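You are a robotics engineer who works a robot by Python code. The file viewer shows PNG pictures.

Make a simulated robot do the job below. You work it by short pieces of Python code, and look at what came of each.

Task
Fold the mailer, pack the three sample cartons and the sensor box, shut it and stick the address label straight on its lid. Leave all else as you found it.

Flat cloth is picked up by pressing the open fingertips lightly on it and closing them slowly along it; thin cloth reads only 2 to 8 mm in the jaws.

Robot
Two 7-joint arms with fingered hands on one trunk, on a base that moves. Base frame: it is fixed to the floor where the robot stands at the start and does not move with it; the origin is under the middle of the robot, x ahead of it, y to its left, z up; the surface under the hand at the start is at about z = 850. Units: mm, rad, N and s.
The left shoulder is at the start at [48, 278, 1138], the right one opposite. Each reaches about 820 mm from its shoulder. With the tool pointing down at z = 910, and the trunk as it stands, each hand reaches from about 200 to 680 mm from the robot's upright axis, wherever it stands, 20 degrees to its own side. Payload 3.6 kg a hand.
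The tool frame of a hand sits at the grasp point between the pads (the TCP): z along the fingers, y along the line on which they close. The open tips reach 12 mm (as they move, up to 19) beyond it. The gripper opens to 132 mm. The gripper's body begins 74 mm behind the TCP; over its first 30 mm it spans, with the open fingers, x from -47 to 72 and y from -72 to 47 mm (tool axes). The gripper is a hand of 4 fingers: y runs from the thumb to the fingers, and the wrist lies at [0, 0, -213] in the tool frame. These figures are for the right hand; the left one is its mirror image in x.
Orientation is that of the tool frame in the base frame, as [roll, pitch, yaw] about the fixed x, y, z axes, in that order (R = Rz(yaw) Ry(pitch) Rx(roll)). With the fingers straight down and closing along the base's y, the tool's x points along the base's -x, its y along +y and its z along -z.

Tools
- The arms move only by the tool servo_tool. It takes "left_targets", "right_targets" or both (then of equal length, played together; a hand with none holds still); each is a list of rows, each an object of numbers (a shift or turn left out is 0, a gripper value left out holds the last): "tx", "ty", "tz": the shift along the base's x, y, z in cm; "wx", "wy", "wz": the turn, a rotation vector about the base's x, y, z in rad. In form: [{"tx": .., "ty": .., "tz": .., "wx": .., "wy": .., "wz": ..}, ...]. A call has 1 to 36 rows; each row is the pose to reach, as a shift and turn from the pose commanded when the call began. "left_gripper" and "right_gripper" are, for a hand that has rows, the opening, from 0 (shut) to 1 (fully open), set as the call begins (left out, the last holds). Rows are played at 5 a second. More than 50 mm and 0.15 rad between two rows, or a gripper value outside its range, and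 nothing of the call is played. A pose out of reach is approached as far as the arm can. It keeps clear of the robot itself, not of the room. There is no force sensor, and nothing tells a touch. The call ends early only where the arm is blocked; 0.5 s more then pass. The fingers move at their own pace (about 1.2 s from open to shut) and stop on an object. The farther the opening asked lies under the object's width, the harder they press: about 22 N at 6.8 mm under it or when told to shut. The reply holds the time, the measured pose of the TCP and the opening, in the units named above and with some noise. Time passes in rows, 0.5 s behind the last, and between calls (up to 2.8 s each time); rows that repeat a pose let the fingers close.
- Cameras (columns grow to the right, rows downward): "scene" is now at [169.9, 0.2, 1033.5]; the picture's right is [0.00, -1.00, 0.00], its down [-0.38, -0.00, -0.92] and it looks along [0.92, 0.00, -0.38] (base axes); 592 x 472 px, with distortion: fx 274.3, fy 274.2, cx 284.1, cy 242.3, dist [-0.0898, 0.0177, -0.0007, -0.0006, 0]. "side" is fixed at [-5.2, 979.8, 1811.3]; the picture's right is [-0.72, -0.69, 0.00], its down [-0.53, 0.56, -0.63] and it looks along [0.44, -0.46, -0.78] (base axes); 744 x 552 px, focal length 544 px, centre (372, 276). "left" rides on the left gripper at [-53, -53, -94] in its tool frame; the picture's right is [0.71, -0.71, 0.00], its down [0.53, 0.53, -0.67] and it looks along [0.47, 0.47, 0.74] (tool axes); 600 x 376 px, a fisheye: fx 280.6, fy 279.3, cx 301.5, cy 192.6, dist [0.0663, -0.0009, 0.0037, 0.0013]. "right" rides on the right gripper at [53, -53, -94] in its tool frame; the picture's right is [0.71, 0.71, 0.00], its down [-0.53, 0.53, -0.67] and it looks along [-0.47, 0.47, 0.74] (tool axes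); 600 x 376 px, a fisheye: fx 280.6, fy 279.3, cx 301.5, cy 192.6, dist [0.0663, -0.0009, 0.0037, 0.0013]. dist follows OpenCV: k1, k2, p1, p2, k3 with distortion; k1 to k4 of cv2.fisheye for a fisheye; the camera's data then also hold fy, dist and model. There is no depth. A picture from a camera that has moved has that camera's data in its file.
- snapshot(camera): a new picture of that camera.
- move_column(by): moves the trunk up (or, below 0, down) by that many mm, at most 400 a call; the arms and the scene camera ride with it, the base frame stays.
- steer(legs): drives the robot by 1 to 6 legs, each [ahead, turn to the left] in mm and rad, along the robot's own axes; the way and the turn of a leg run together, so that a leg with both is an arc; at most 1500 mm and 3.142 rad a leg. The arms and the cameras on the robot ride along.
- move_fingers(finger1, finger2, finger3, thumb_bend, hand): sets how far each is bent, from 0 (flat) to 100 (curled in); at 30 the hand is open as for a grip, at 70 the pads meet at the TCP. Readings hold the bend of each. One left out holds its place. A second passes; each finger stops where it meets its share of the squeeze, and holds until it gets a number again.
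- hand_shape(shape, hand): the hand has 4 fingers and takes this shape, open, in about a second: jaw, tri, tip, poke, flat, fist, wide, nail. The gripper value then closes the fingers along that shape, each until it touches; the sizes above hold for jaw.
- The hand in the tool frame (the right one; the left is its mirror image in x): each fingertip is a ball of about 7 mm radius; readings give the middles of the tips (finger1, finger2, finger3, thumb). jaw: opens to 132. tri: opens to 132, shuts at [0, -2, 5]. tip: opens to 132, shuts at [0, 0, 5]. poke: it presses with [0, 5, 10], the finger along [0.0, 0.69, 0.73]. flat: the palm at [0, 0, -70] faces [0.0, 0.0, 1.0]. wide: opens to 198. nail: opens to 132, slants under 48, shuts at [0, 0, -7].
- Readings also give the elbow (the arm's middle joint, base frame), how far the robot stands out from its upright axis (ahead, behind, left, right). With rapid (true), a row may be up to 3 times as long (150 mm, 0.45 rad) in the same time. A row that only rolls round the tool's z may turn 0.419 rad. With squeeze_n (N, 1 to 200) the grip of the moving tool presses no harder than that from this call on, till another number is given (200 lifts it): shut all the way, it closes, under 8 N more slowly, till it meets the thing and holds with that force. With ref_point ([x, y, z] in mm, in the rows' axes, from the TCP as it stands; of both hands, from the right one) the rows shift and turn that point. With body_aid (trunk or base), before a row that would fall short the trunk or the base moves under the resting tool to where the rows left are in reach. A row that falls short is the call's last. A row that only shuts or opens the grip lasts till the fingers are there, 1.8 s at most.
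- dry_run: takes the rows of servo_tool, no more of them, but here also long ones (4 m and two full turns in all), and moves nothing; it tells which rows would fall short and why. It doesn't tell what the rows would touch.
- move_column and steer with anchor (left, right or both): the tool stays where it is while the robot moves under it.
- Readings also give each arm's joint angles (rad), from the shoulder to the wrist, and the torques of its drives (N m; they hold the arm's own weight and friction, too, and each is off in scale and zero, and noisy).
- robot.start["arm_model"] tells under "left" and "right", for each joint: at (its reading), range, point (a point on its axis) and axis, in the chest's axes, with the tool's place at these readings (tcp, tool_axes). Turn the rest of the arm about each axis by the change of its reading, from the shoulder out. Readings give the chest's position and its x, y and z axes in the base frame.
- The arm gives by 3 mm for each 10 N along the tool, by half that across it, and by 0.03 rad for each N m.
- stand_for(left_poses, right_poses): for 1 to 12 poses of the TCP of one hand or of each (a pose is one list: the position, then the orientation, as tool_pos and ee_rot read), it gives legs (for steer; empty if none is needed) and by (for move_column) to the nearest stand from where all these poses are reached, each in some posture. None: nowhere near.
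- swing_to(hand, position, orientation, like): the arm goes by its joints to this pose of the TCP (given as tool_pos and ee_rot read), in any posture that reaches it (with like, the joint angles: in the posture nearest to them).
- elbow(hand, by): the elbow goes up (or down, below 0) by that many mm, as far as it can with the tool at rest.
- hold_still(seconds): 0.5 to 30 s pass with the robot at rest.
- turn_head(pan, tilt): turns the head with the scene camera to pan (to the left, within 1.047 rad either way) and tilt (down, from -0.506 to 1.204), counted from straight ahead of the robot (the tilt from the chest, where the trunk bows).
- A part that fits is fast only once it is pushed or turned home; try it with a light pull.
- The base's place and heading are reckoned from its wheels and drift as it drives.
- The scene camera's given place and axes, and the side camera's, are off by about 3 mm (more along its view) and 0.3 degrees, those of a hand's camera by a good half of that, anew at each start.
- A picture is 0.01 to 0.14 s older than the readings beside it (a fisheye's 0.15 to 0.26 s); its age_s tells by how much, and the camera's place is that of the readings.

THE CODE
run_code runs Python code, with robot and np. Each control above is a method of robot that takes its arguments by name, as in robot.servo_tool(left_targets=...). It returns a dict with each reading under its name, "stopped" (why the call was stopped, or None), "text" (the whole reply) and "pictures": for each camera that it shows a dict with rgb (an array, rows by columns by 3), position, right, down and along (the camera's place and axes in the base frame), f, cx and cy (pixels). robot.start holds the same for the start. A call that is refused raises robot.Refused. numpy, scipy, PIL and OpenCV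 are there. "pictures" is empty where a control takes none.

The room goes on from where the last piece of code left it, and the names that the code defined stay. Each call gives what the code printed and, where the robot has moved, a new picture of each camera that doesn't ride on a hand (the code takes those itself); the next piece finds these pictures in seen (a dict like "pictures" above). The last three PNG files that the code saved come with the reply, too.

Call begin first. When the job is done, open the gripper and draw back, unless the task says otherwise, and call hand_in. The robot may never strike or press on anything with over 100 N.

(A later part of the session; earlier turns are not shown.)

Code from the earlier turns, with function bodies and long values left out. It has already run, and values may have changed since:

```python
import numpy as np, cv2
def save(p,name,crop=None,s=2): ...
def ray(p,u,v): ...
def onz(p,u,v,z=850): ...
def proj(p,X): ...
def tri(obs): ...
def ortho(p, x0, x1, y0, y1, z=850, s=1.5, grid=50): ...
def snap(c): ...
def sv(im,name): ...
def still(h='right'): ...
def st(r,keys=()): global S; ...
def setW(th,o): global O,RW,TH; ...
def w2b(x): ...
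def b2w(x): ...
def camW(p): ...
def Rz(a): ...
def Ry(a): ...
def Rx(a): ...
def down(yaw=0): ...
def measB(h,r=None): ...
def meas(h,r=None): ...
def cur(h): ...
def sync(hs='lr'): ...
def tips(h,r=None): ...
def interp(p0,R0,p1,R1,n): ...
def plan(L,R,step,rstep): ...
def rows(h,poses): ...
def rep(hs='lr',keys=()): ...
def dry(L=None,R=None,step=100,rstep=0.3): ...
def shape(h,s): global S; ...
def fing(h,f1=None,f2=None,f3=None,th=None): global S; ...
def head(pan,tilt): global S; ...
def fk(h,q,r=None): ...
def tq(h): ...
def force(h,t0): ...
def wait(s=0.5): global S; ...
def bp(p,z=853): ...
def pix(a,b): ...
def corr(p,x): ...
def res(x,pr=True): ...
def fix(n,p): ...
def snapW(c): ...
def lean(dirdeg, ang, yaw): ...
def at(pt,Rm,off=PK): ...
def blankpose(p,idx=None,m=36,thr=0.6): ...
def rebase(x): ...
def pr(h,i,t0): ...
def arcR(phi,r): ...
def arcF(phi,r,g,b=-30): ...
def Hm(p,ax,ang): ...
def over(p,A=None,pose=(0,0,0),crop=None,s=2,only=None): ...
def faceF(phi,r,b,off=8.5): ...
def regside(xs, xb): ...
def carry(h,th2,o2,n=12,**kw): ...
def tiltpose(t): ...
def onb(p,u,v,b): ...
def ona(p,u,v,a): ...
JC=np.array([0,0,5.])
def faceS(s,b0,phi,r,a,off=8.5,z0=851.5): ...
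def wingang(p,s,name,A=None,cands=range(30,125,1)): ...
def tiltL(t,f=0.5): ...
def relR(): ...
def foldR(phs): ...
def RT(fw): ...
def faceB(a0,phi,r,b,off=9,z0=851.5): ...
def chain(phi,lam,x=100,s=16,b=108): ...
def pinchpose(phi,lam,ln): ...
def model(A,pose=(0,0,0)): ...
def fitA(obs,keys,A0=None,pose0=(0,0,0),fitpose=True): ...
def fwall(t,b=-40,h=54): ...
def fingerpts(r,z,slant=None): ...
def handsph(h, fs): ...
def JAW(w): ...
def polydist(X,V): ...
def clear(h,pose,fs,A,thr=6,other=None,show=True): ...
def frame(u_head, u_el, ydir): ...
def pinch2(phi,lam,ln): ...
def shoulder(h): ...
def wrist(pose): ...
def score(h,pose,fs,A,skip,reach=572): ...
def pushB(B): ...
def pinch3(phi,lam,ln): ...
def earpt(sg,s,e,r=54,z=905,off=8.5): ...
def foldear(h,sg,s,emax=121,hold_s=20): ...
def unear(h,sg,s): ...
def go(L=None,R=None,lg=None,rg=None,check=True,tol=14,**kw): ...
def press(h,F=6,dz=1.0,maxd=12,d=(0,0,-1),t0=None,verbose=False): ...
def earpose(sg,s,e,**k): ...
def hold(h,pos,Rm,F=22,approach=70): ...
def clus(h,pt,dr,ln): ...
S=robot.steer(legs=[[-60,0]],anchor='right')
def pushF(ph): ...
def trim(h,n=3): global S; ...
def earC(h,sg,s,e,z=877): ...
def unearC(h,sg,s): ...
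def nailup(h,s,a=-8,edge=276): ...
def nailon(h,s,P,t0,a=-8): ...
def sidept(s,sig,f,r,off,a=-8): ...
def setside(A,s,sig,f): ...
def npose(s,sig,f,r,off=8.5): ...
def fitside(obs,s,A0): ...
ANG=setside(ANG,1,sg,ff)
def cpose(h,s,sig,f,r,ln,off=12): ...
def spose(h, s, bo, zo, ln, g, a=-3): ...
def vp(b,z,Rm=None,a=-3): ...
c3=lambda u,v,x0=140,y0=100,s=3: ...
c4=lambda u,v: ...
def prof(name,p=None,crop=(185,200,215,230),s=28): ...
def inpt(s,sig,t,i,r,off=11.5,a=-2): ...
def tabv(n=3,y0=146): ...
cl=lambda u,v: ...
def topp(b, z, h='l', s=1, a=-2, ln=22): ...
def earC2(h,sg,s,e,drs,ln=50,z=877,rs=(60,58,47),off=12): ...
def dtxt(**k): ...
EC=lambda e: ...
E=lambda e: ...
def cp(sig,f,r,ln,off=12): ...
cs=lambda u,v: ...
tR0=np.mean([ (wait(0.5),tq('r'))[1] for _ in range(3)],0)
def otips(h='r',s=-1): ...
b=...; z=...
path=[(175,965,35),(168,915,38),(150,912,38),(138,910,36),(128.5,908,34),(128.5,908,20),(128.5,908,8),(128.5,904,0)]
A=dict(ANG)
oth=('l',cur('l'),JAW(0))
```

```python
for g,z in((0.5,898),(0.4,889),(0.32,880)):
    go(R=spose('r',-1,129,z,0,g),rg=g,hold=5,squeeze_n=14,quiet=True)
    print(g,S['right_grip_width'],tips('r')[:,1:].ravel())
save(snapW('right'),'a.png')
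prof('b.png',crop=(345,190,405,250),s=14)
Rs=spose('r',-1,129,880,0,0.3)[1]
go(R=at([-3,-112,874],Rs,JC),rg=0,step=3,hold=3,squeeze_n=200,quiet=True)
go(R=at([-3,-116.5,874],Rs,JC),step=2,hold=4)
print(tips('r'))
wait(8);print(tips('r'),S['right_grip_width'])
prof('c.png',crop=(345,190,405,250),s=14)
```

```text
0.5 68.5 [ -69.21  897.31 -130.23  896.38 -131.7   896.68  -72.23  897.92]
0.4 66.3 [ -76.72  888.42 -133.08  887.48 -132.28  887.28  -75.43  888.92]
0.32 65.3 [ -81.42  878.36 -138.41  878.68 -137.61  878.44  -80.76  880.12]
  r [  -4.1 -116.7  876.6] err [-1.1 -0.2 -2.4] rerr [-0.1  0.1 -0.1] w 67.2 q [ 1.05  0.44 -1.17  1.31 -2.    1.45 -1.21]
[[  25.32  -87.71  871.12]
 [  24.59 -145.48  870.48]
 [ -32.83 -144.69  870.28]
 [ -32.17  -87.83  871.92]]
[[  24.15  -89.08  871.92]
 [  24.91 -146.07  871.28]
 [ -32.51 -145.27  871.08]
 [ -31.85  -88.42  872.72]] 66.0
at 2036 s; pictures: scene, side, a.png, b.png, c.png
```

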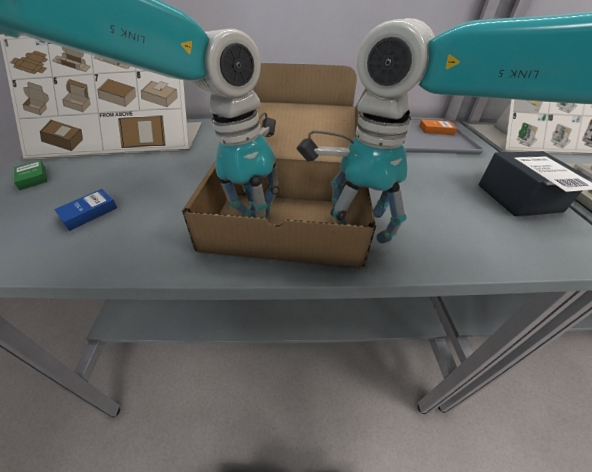

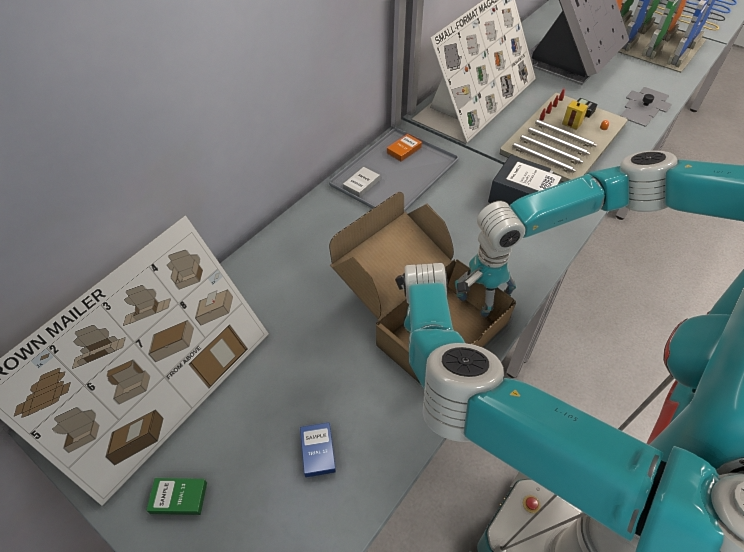

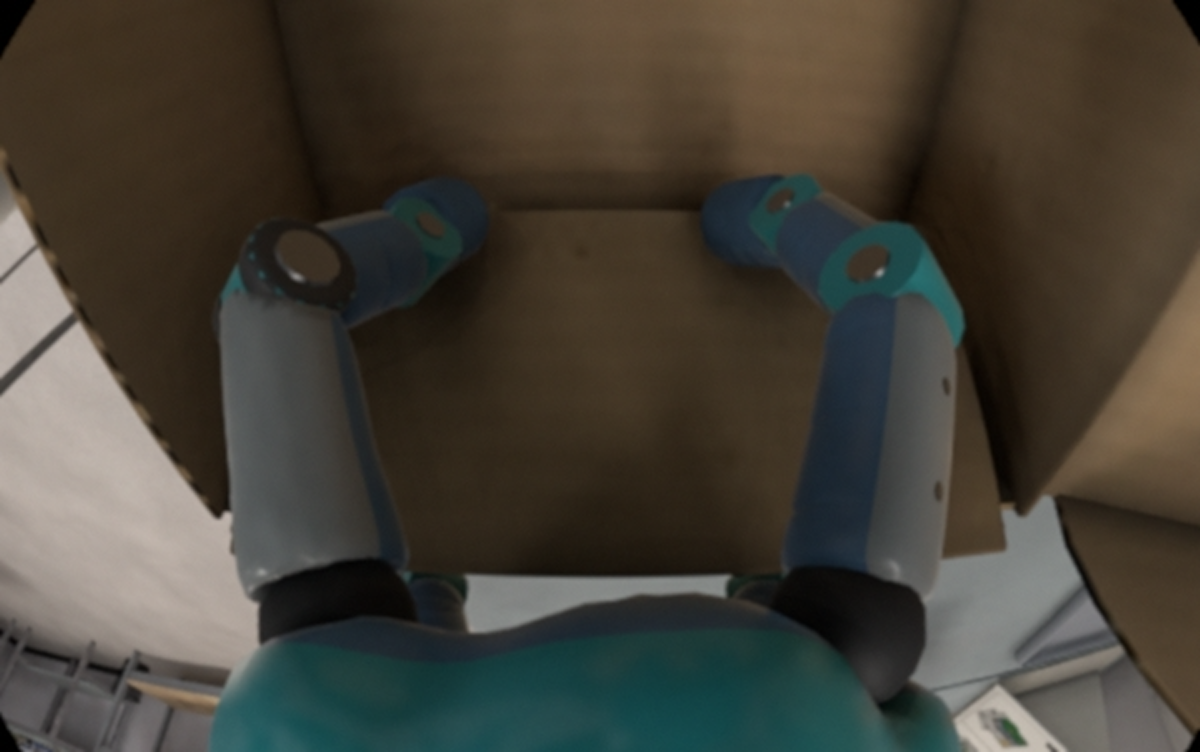

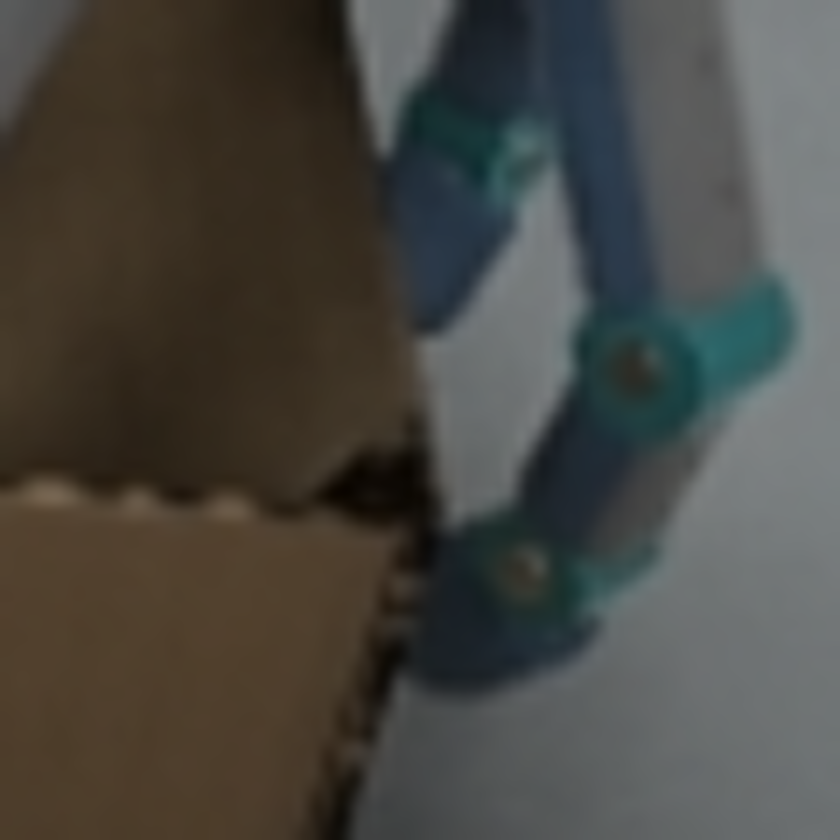

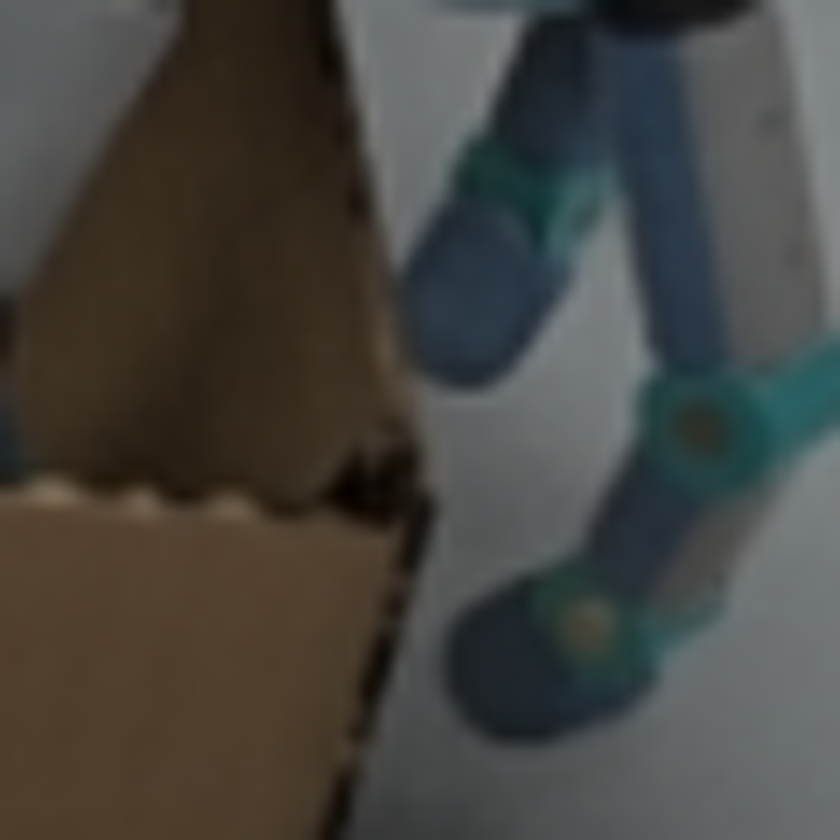

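```python
print(S['text'])
save(snapW('right'),'a.png')
save(snapW('scene'),'b.png',crop=(280,100,460,290),s=5)
save(snapW('left'),'c.png')
rep()
```

```text
time_s: 2035.7
left_tool_pos: [319.4, 464.6, 867.5]
left_ee_rot: [-3.018, -0.06, -2.651]
left_grip_width: 0.0
left_shape: jaw
left_bend: [71.0, 70.0, 71.0, 70.0]
left_fingertips: [[-3.4, 0.3, 6.1], [0.2, 6.3, 4.7], [4.6, 0.6, 5.6], [0.1, -6.4, 5.9]]
left_joint angles: [1.335, 0.291, -1.618, 0.953, -1.461, 1.051, -0.283]
left_joint torques: [7.39, -0.48, -0.92, -1.81, -0.19, -0.28, 0.11]
left_elbow: [122.4, 667.5, 1197.7]
right_tool_pos: [301.4, 302.3, 877.4]
right_ee_rot: [-3.141, 0.002, 0.748]
right_grip_width: 66.0
right_shape: jaw
right_bend: [50.0, 50.0, 50.0, 50.0]
right_fingertips: [[39.7, -0.3, 5.4], [0.0, 40.6, 6.1], [-40.1, -0.5, 6.4], [0.5, -40.3, 4.7]]
right_joint angles: [1.054, 0.447, -1.168, 1.311, -1.997, 1.454, -1.21]
right_joint torques: [13.12, 4.6, 4.55, 0.61, -0.23, 0.36, -0.09]
right_elbow: [151.8, 59.2, 1136.4]
trunk travel left (down, up): [-539.0, 137.0]
robot x, y, heading: [-194.2, 371.3, 0.097]
stands out: [621.0, 259.0, 353.0, 409.0]
chest position: [-194.1, 370.0, 1261.1]
chest axes: [[0.9958, 0.0915, -0.0043], [-0.0915, 0.9958, -0.0003], [0.0043, 0.0007, 1.0]]
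head pan, tilt: [0.0, 0.75]
  l [  8.4  45.5 867.5] err [ 2.5  1.1 11.5] rerr [ 0.2 -0.5 -0. ] w 0.0 q [ 1.34  0.29 -1.62  0.95 -1.46  1.05 -0.28]
  r [  -3.7 -117.3  877.4] err [-0.7 -0.8 -1.6] rerr [-0.1  0.1 -0.1] w 66.0 q [ 1.05  0.45 -1.17  1.31 -2.    1.45 -1.21]
at 2036 s; pictures: a.png, b.png, c.png
```

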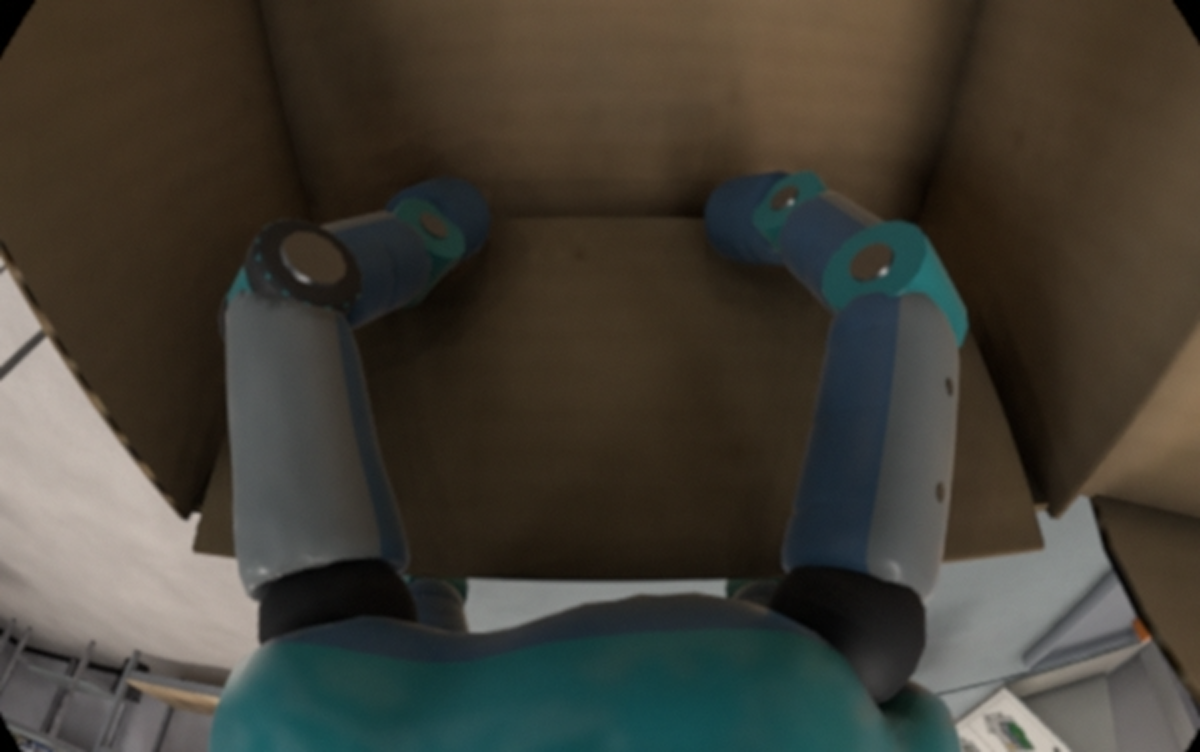

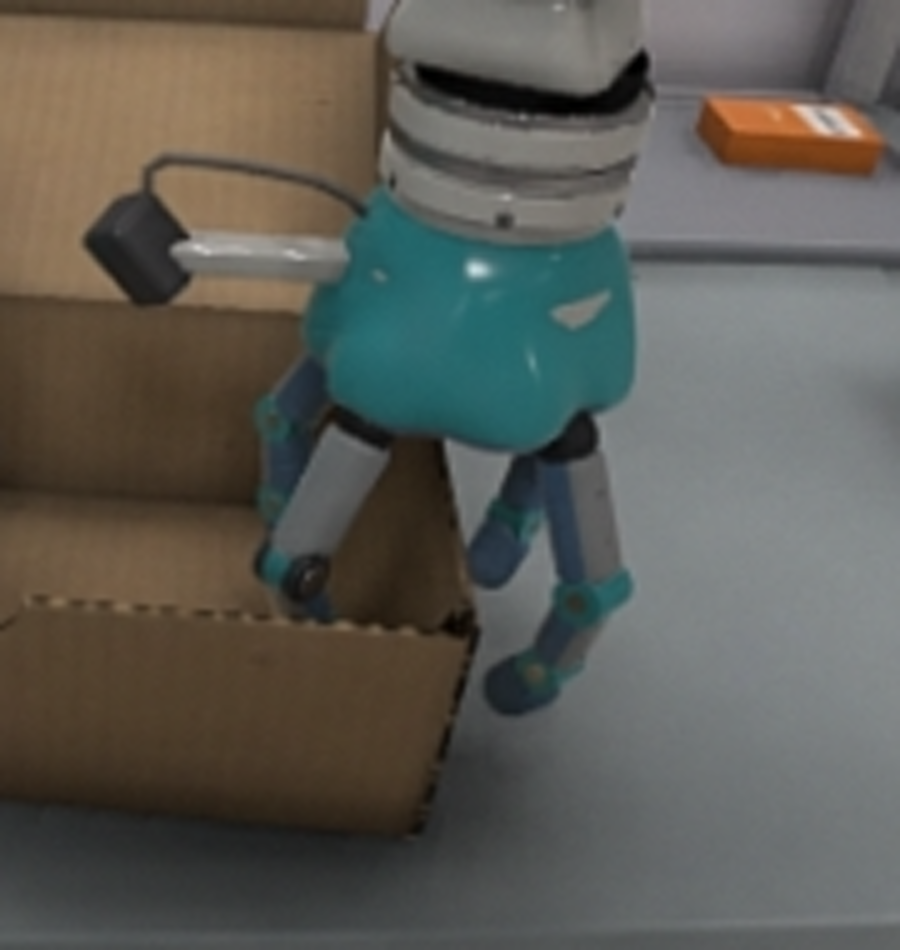

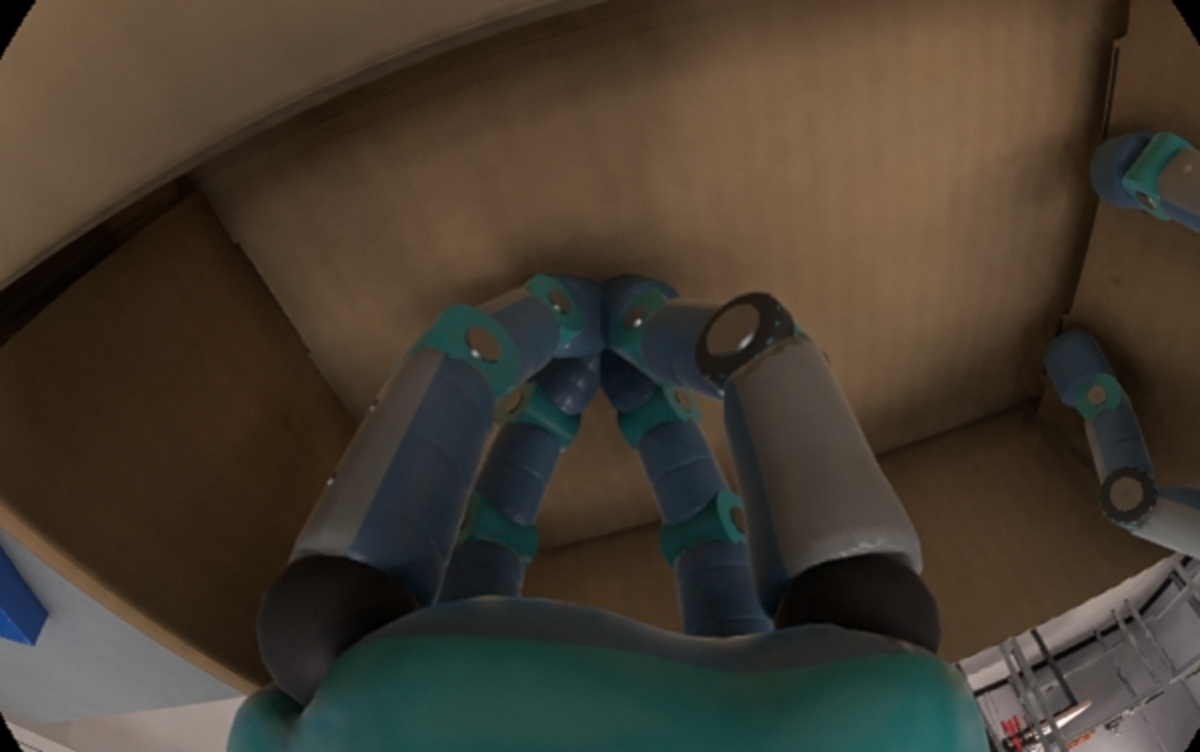

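```python
go(R=at([-3,-113,875],Rs,JC),rg=0.56,hold=3,quiet=True)
print(tips('r')[:,1:].ravel(),S['right_grip_width'])
go(R=(None,None),rg=0,hold=6,quiet=True,squeeze_n=200)
print(tips('r')[:,1:].ravel(),S['right_grip_width'])
wait(3);print(tips('r')[:,1:].ravel(),S['right_grip_width']);rep('r')
save(snapW('right'),'a.png')
prof('c.png',crop=(345,190,405,250),s=14)
```

```text
[ -82.61  873.21 -145.18  873.18 -144.8   872.89  -83.07  873.82] 74.3
[ -83.11  873.21 -128.33  872.49 -127.87  872.73  -83.57  873.82] 56.5
[-101.81  873.14 -125.37  875.25 -124.86  874.37 -101.71  873.8 ] 39.8
  r [  -3.4 -120.4  875.9] err [-0.4 -7.4 -4.1] rerr [-0.7  0.1 -0.1] w 39.8 q [ 1.06  0.44 -1.17  1.3  -2.    1.46 -1.21]
at 2042 s; pictures: scene, side, a.png, c.png
```

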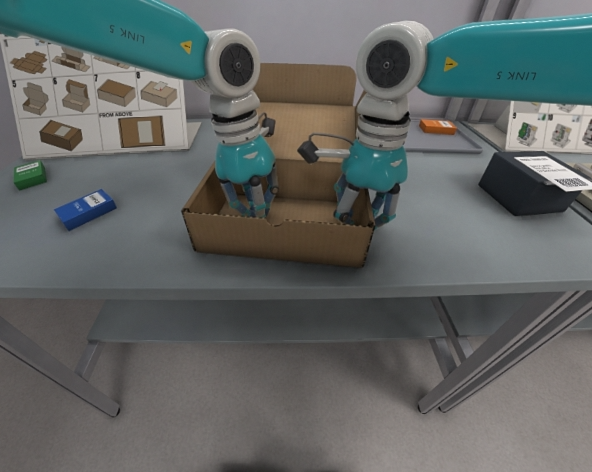

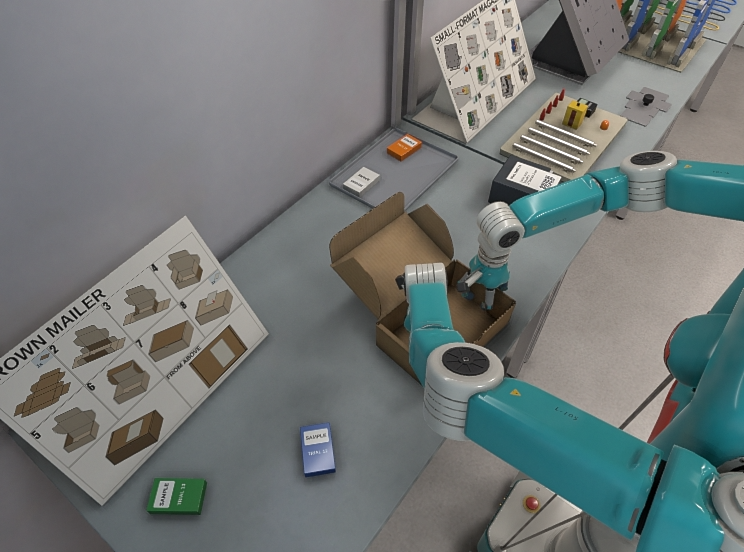

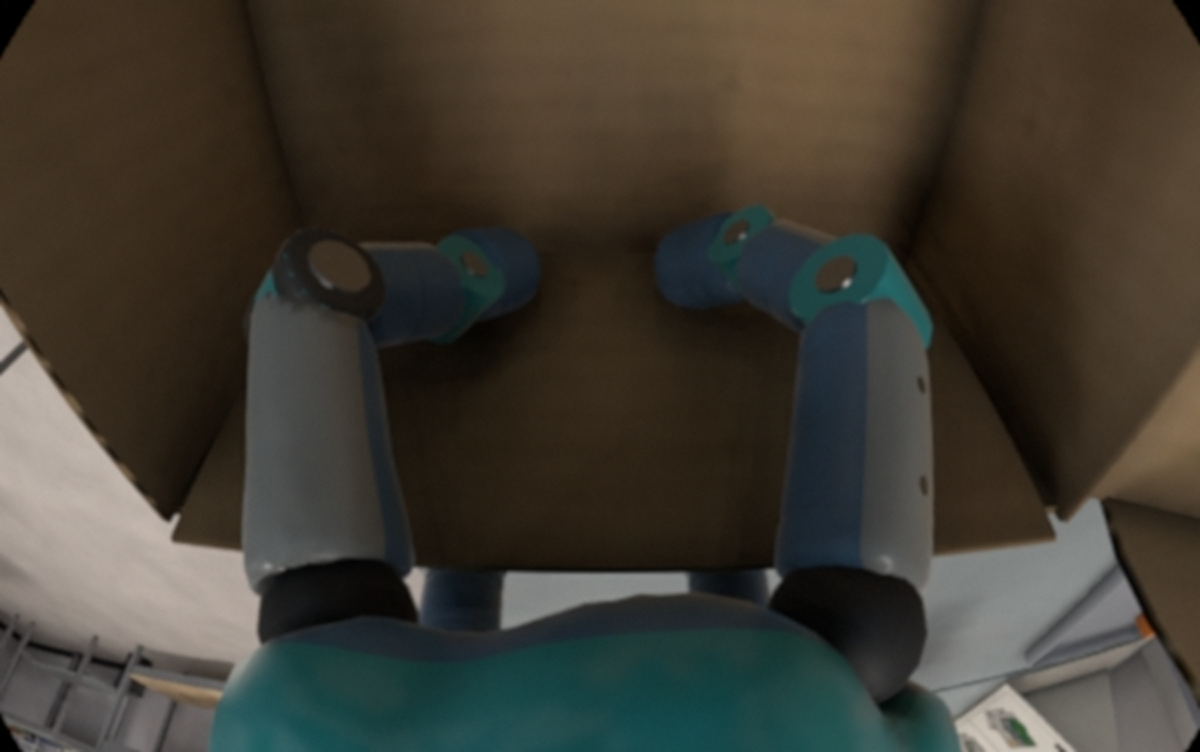

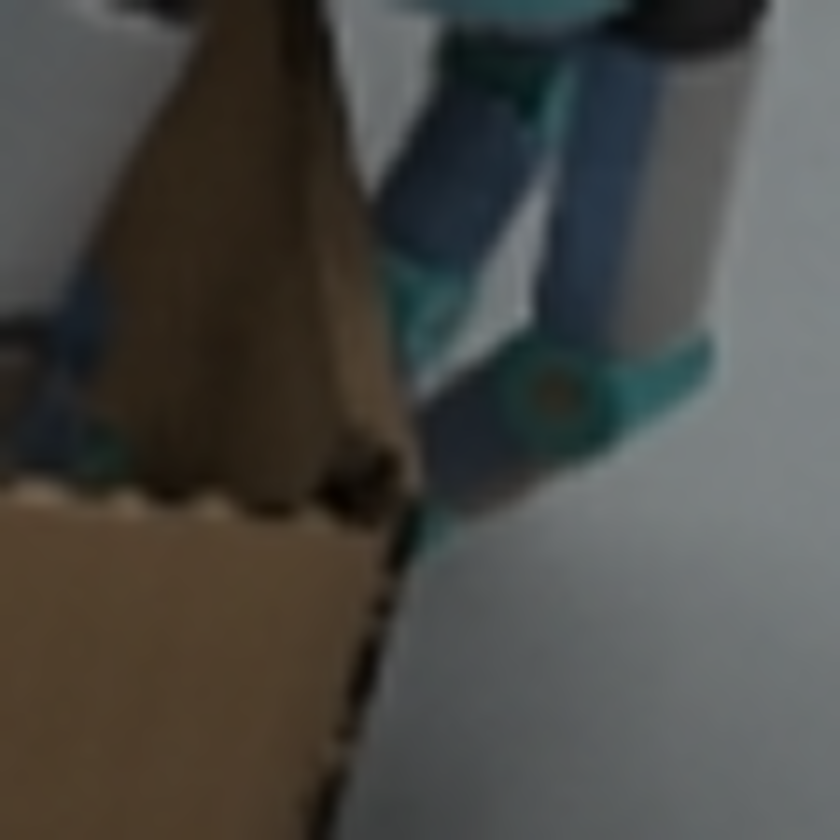

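```python
go(R=at([-3,-121,873],Rs,JC),step=3,hold=2)
wait(15);print(tips('r')[:,1:].ravel(),S['right_grip_width'])
go(R=(None,None),rg=0,squeeze_n=4,hold=5,quiet=True)
go(R=(None,None),rg=0.55,hold=6,quiet=True)
print(tips('r')[:,1:].ravel(),S['right_grip_width'])
save(snapW('right'),'a.png')
prof('c.png',crop=(345,190,405,250),s=14)
save(snapW('left'),'b.png')
```

```text
r [  -3.7 -119.2  875.2] err [-0.7  1.8 -2.8] rerr [-0.2  0.1 -0. ] w 39.8 q [ 1.03  0.45 -1.15  1.31 -2.01  1.46 -1.22]
[-103.3   871.72 -125.31  875.22 -124.86  874.62 -103.06  872.93] 39.4
[ -89.79  872.36 -151.02  872.57 -151.36  872.44  -91.19  871.03] 72.9
at 2062 s; pictures: scene, side, a.png, c.png, b.png
```

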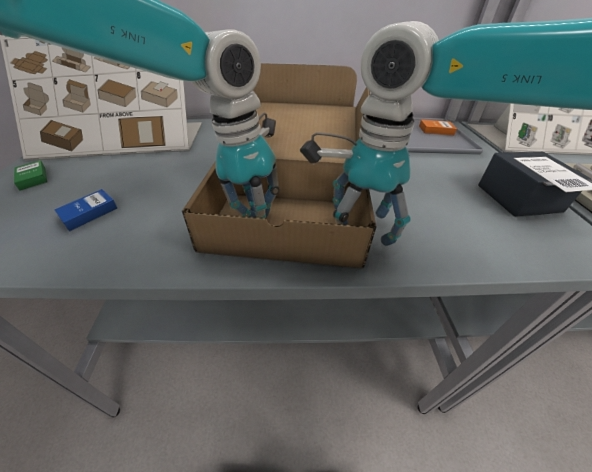

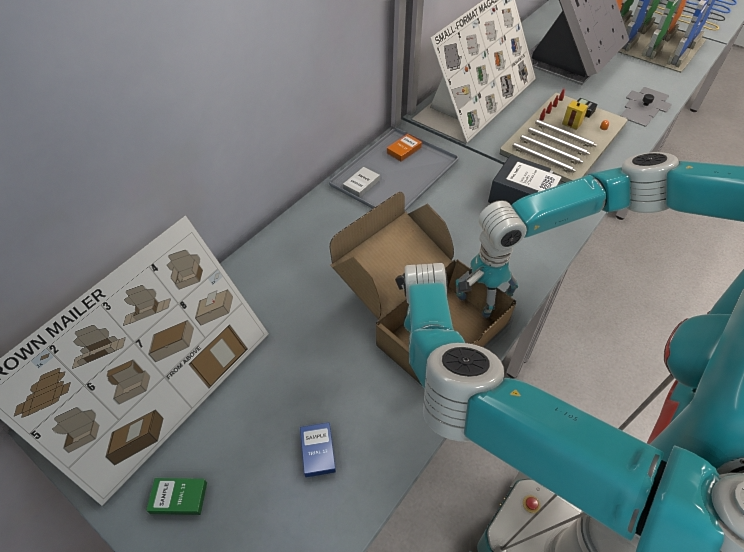

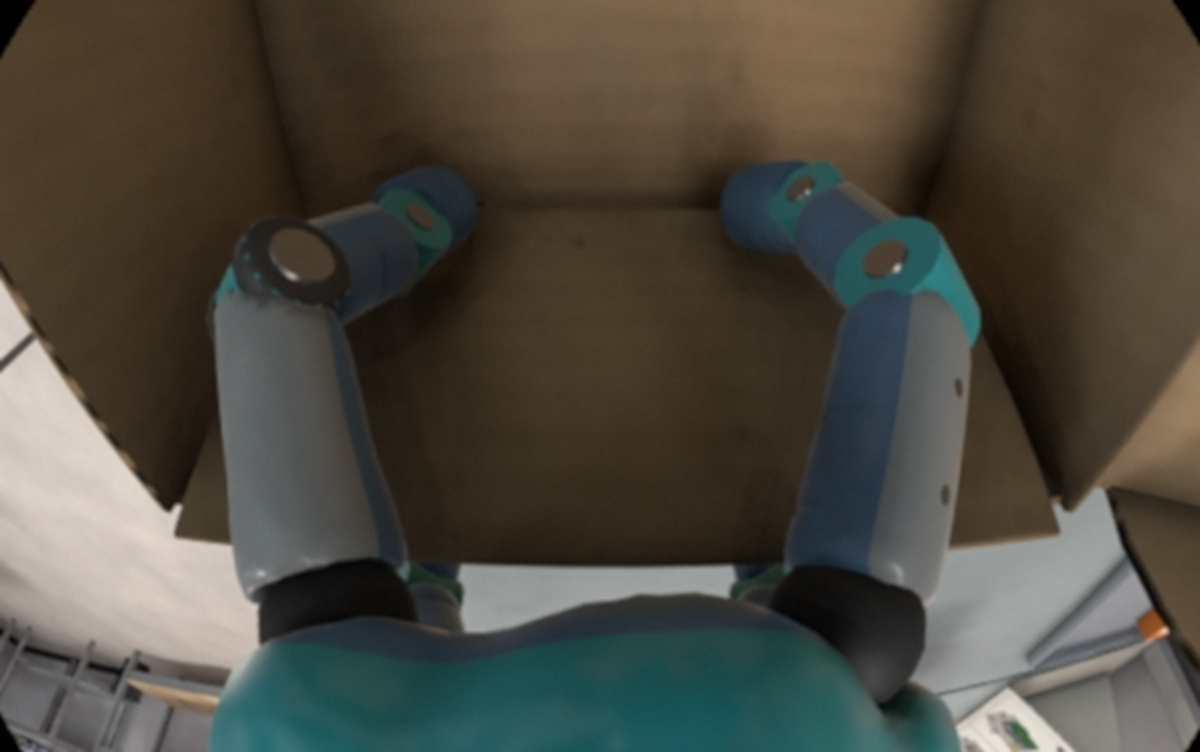

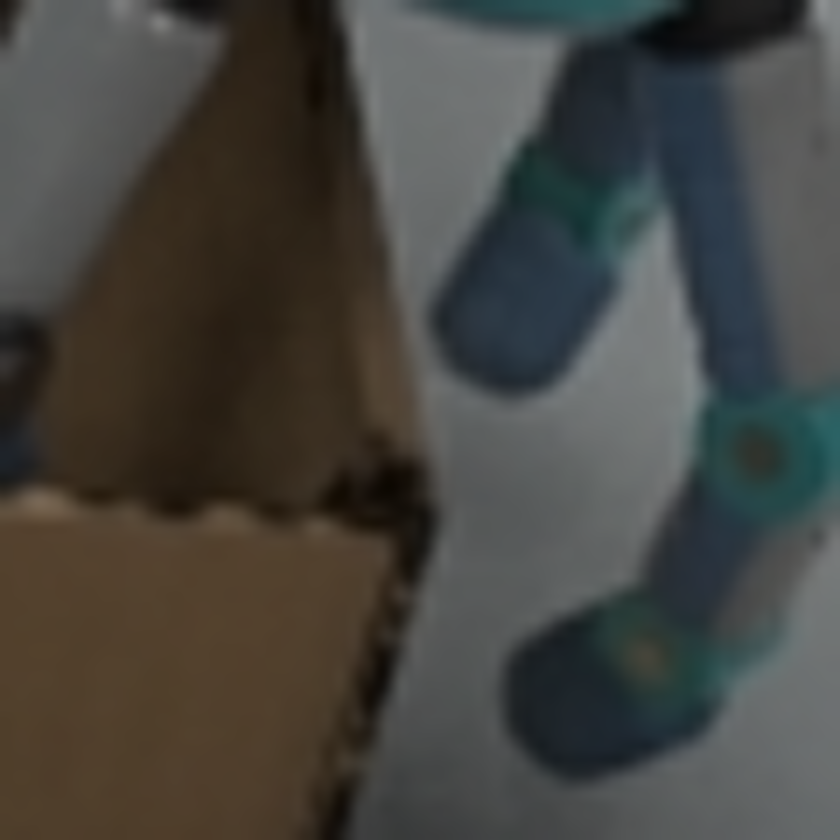

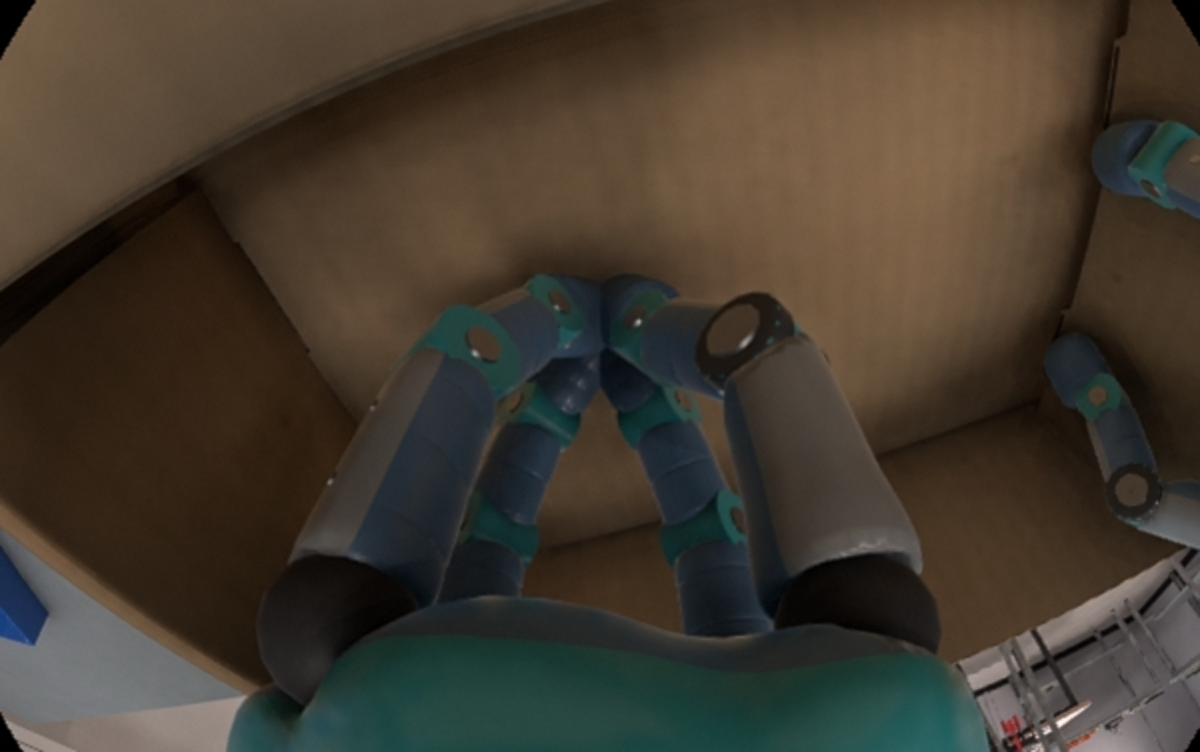

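```python
go(R=[spose('r',-1,146,885,0,0.6),spose('r',-1,146,910,5,0.6),spose('r',-1,152,930,15,0.6),spose('r',-1,158,965,22,0.6)],rg=0.6,step=8,hold=1,squeeze_n=200,quiet=True)
go(R=topp(140,975,'r',-1),rg=0,hold=6,quiet=True)
ims=[snapW('scene') for _ in range(4)];p=dict(ims[0]);p['rgb']=np.mean([i['rgb'] for i in ims],0).astype(np.uint8)
save(p,'a.png',crop=(330,190,410,270),s=12)
A=dict(ANG);A.update(sR=78,tR=43,iR=97)
sv(over(p,A,crop=(330,190,410,270),s=12,only=['F','sR','tR','iR']),'b.png')
pr_=snapW('right');save(pr_,'c.png')
```

```text
at 2068 s; pictures: scene, side, a.png, b.png, c.png
```

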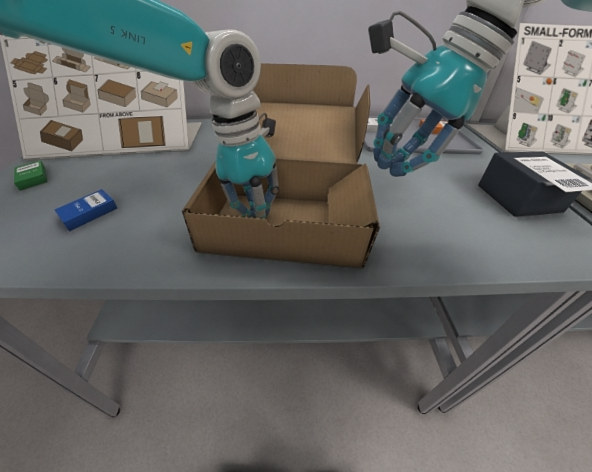

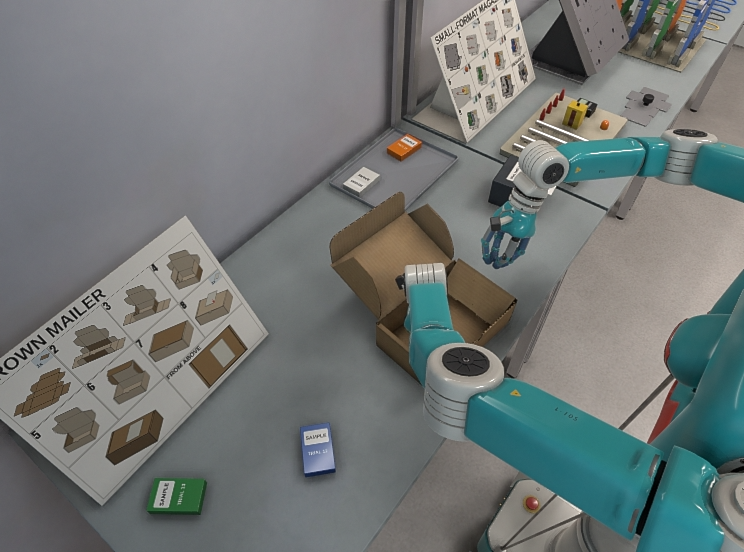

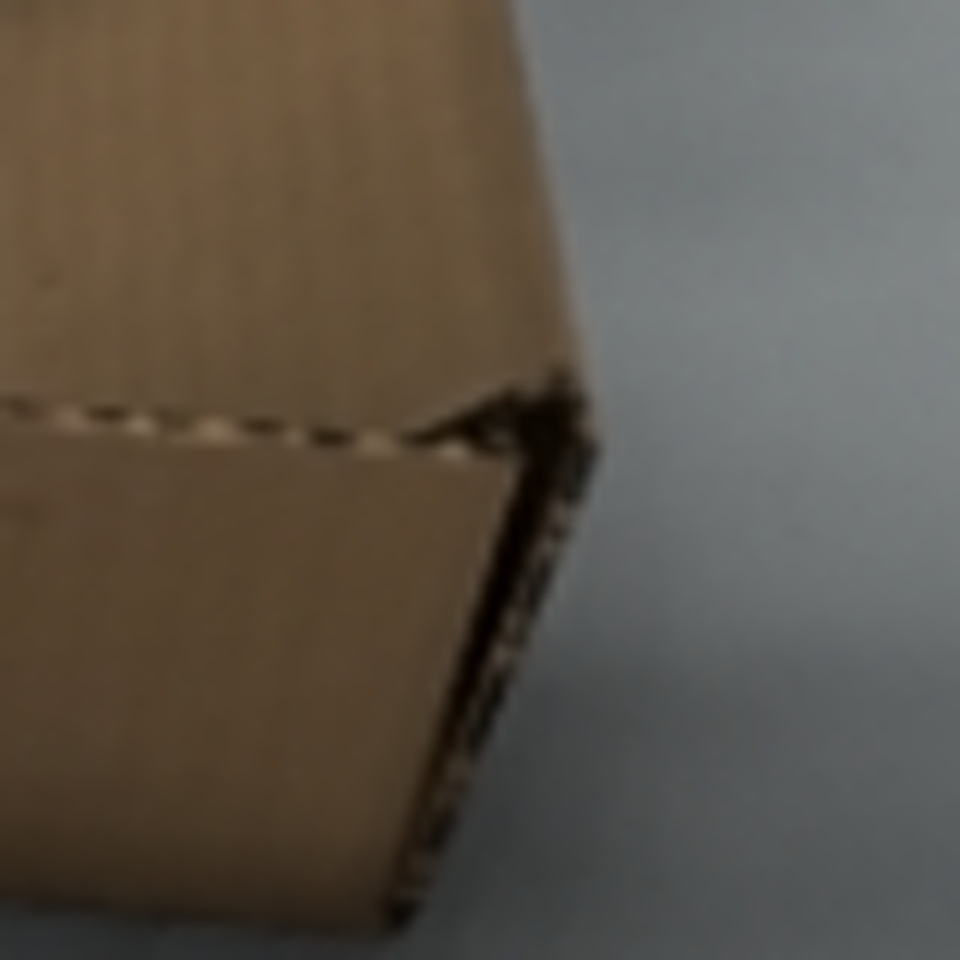

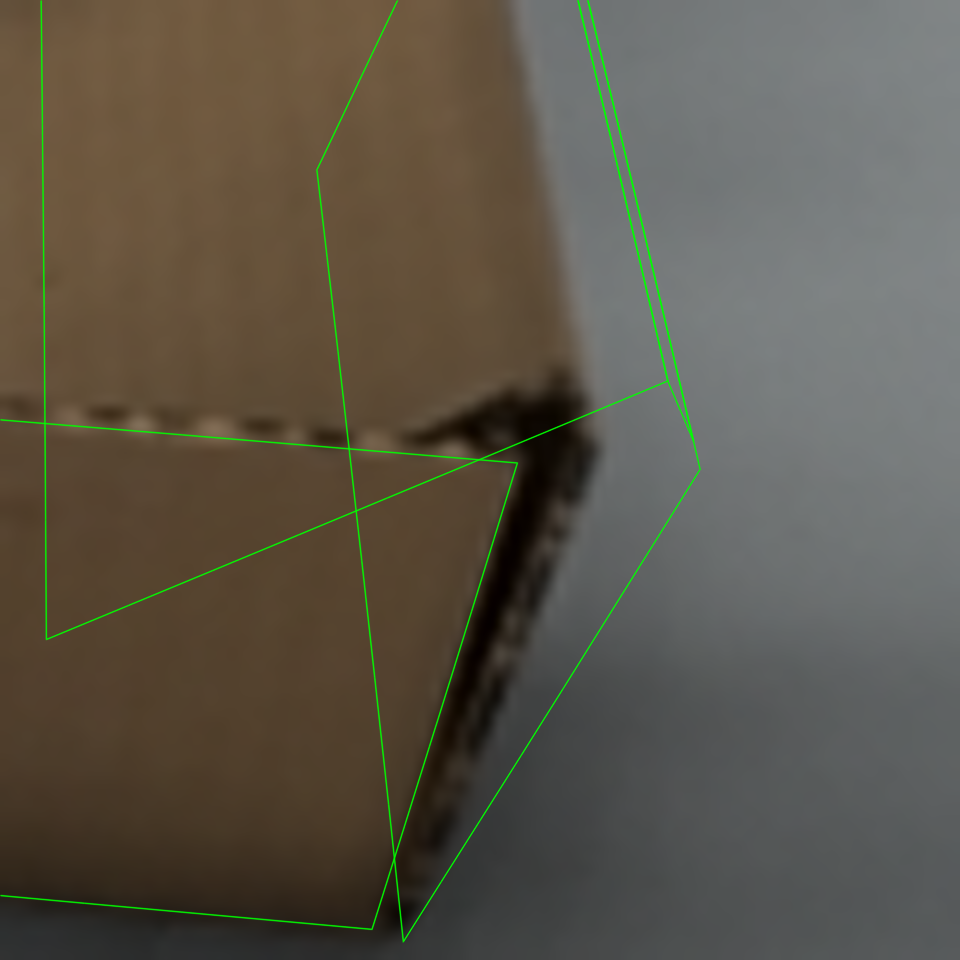

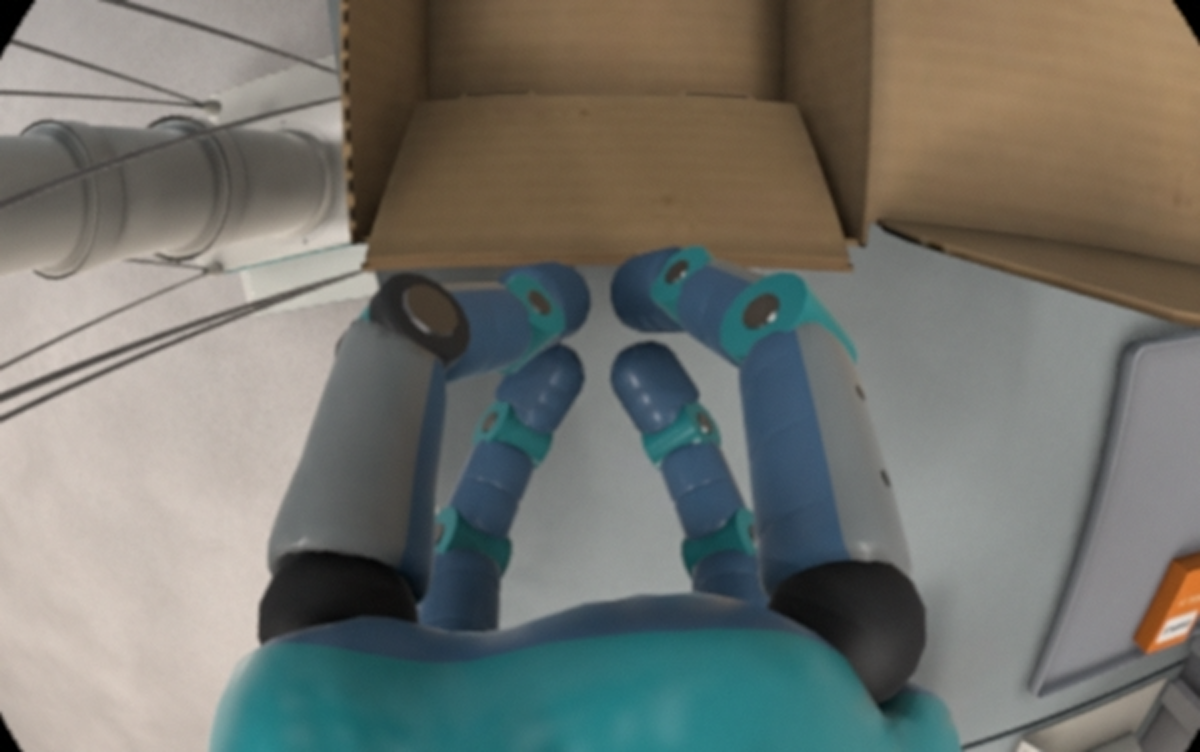

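```python
wait(1)
print(S['right_grip_width'])
go(R=topp(120,952,'r',-1),step=12,hold=2,quiet=True)
tR0=np.mean([ (wait(0.5),tq('r'))[1] for _ in range(3)],0)
print(otips())
b=120
for z in (944,941,938,936,934,932,930):
    go(R=topp(b,z,'r',-1),quiet=True,hold=1,tol=25)
    f=force('r',tR0);print(b,z,otips(),f)
    if f[2]>13: break
prof('a.png',crop=(340,170,420,250),s=12)
for k in range(4):
    b+=3;z-=0.7
    go(R=topp(b,z,'r',-1),quiet=True,hold=2,tol=25)
    f=force('r',tR0);print(b,round(z,1),otips(),f)
prof('b.png',crop=(340,170,420,250),s=12)
```

```text
0.2
[  -4.71 -119.1   952.93]
120 944 [  -5.85 -118.13  944.72] [ 0.1  -0.91  0.39]
120 941 [  -6.74 -118.66  940.42] [0.73 0.34 0.12]
120 938 [  -5.12 -118.9   939.52] [-0.17  0.27  3.77]
120 936 [  -4.92 -118.49  939.12] [-1.74  0.11  8.2 ]
120 934 [  -5.05 -117.38  940.32] [-1.99  0.31  9.58]
120 932 [  -4.2  -116.18  940.09] [-1.83 -0.99 12.22]
120 930 [  -4.39 -116.27  939.88] [-1.08  0.68 15.16]
123 929.3 [  -4.26 -117.15  939.88] [-3.1   3.59 15.29]
126 928.6 [  -5.04 -120.38  938.98] [-2.81  3.21 16.75]
129 927.9 [  -3.71 -124.03  938.88] [-2.69  3.49 17.55]
132 927.2 [  -4.35 -127.97  937.88] [-2.93  0.53 19.14]
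at 2079 s; pictures: scene, side, a.png, b.png
```

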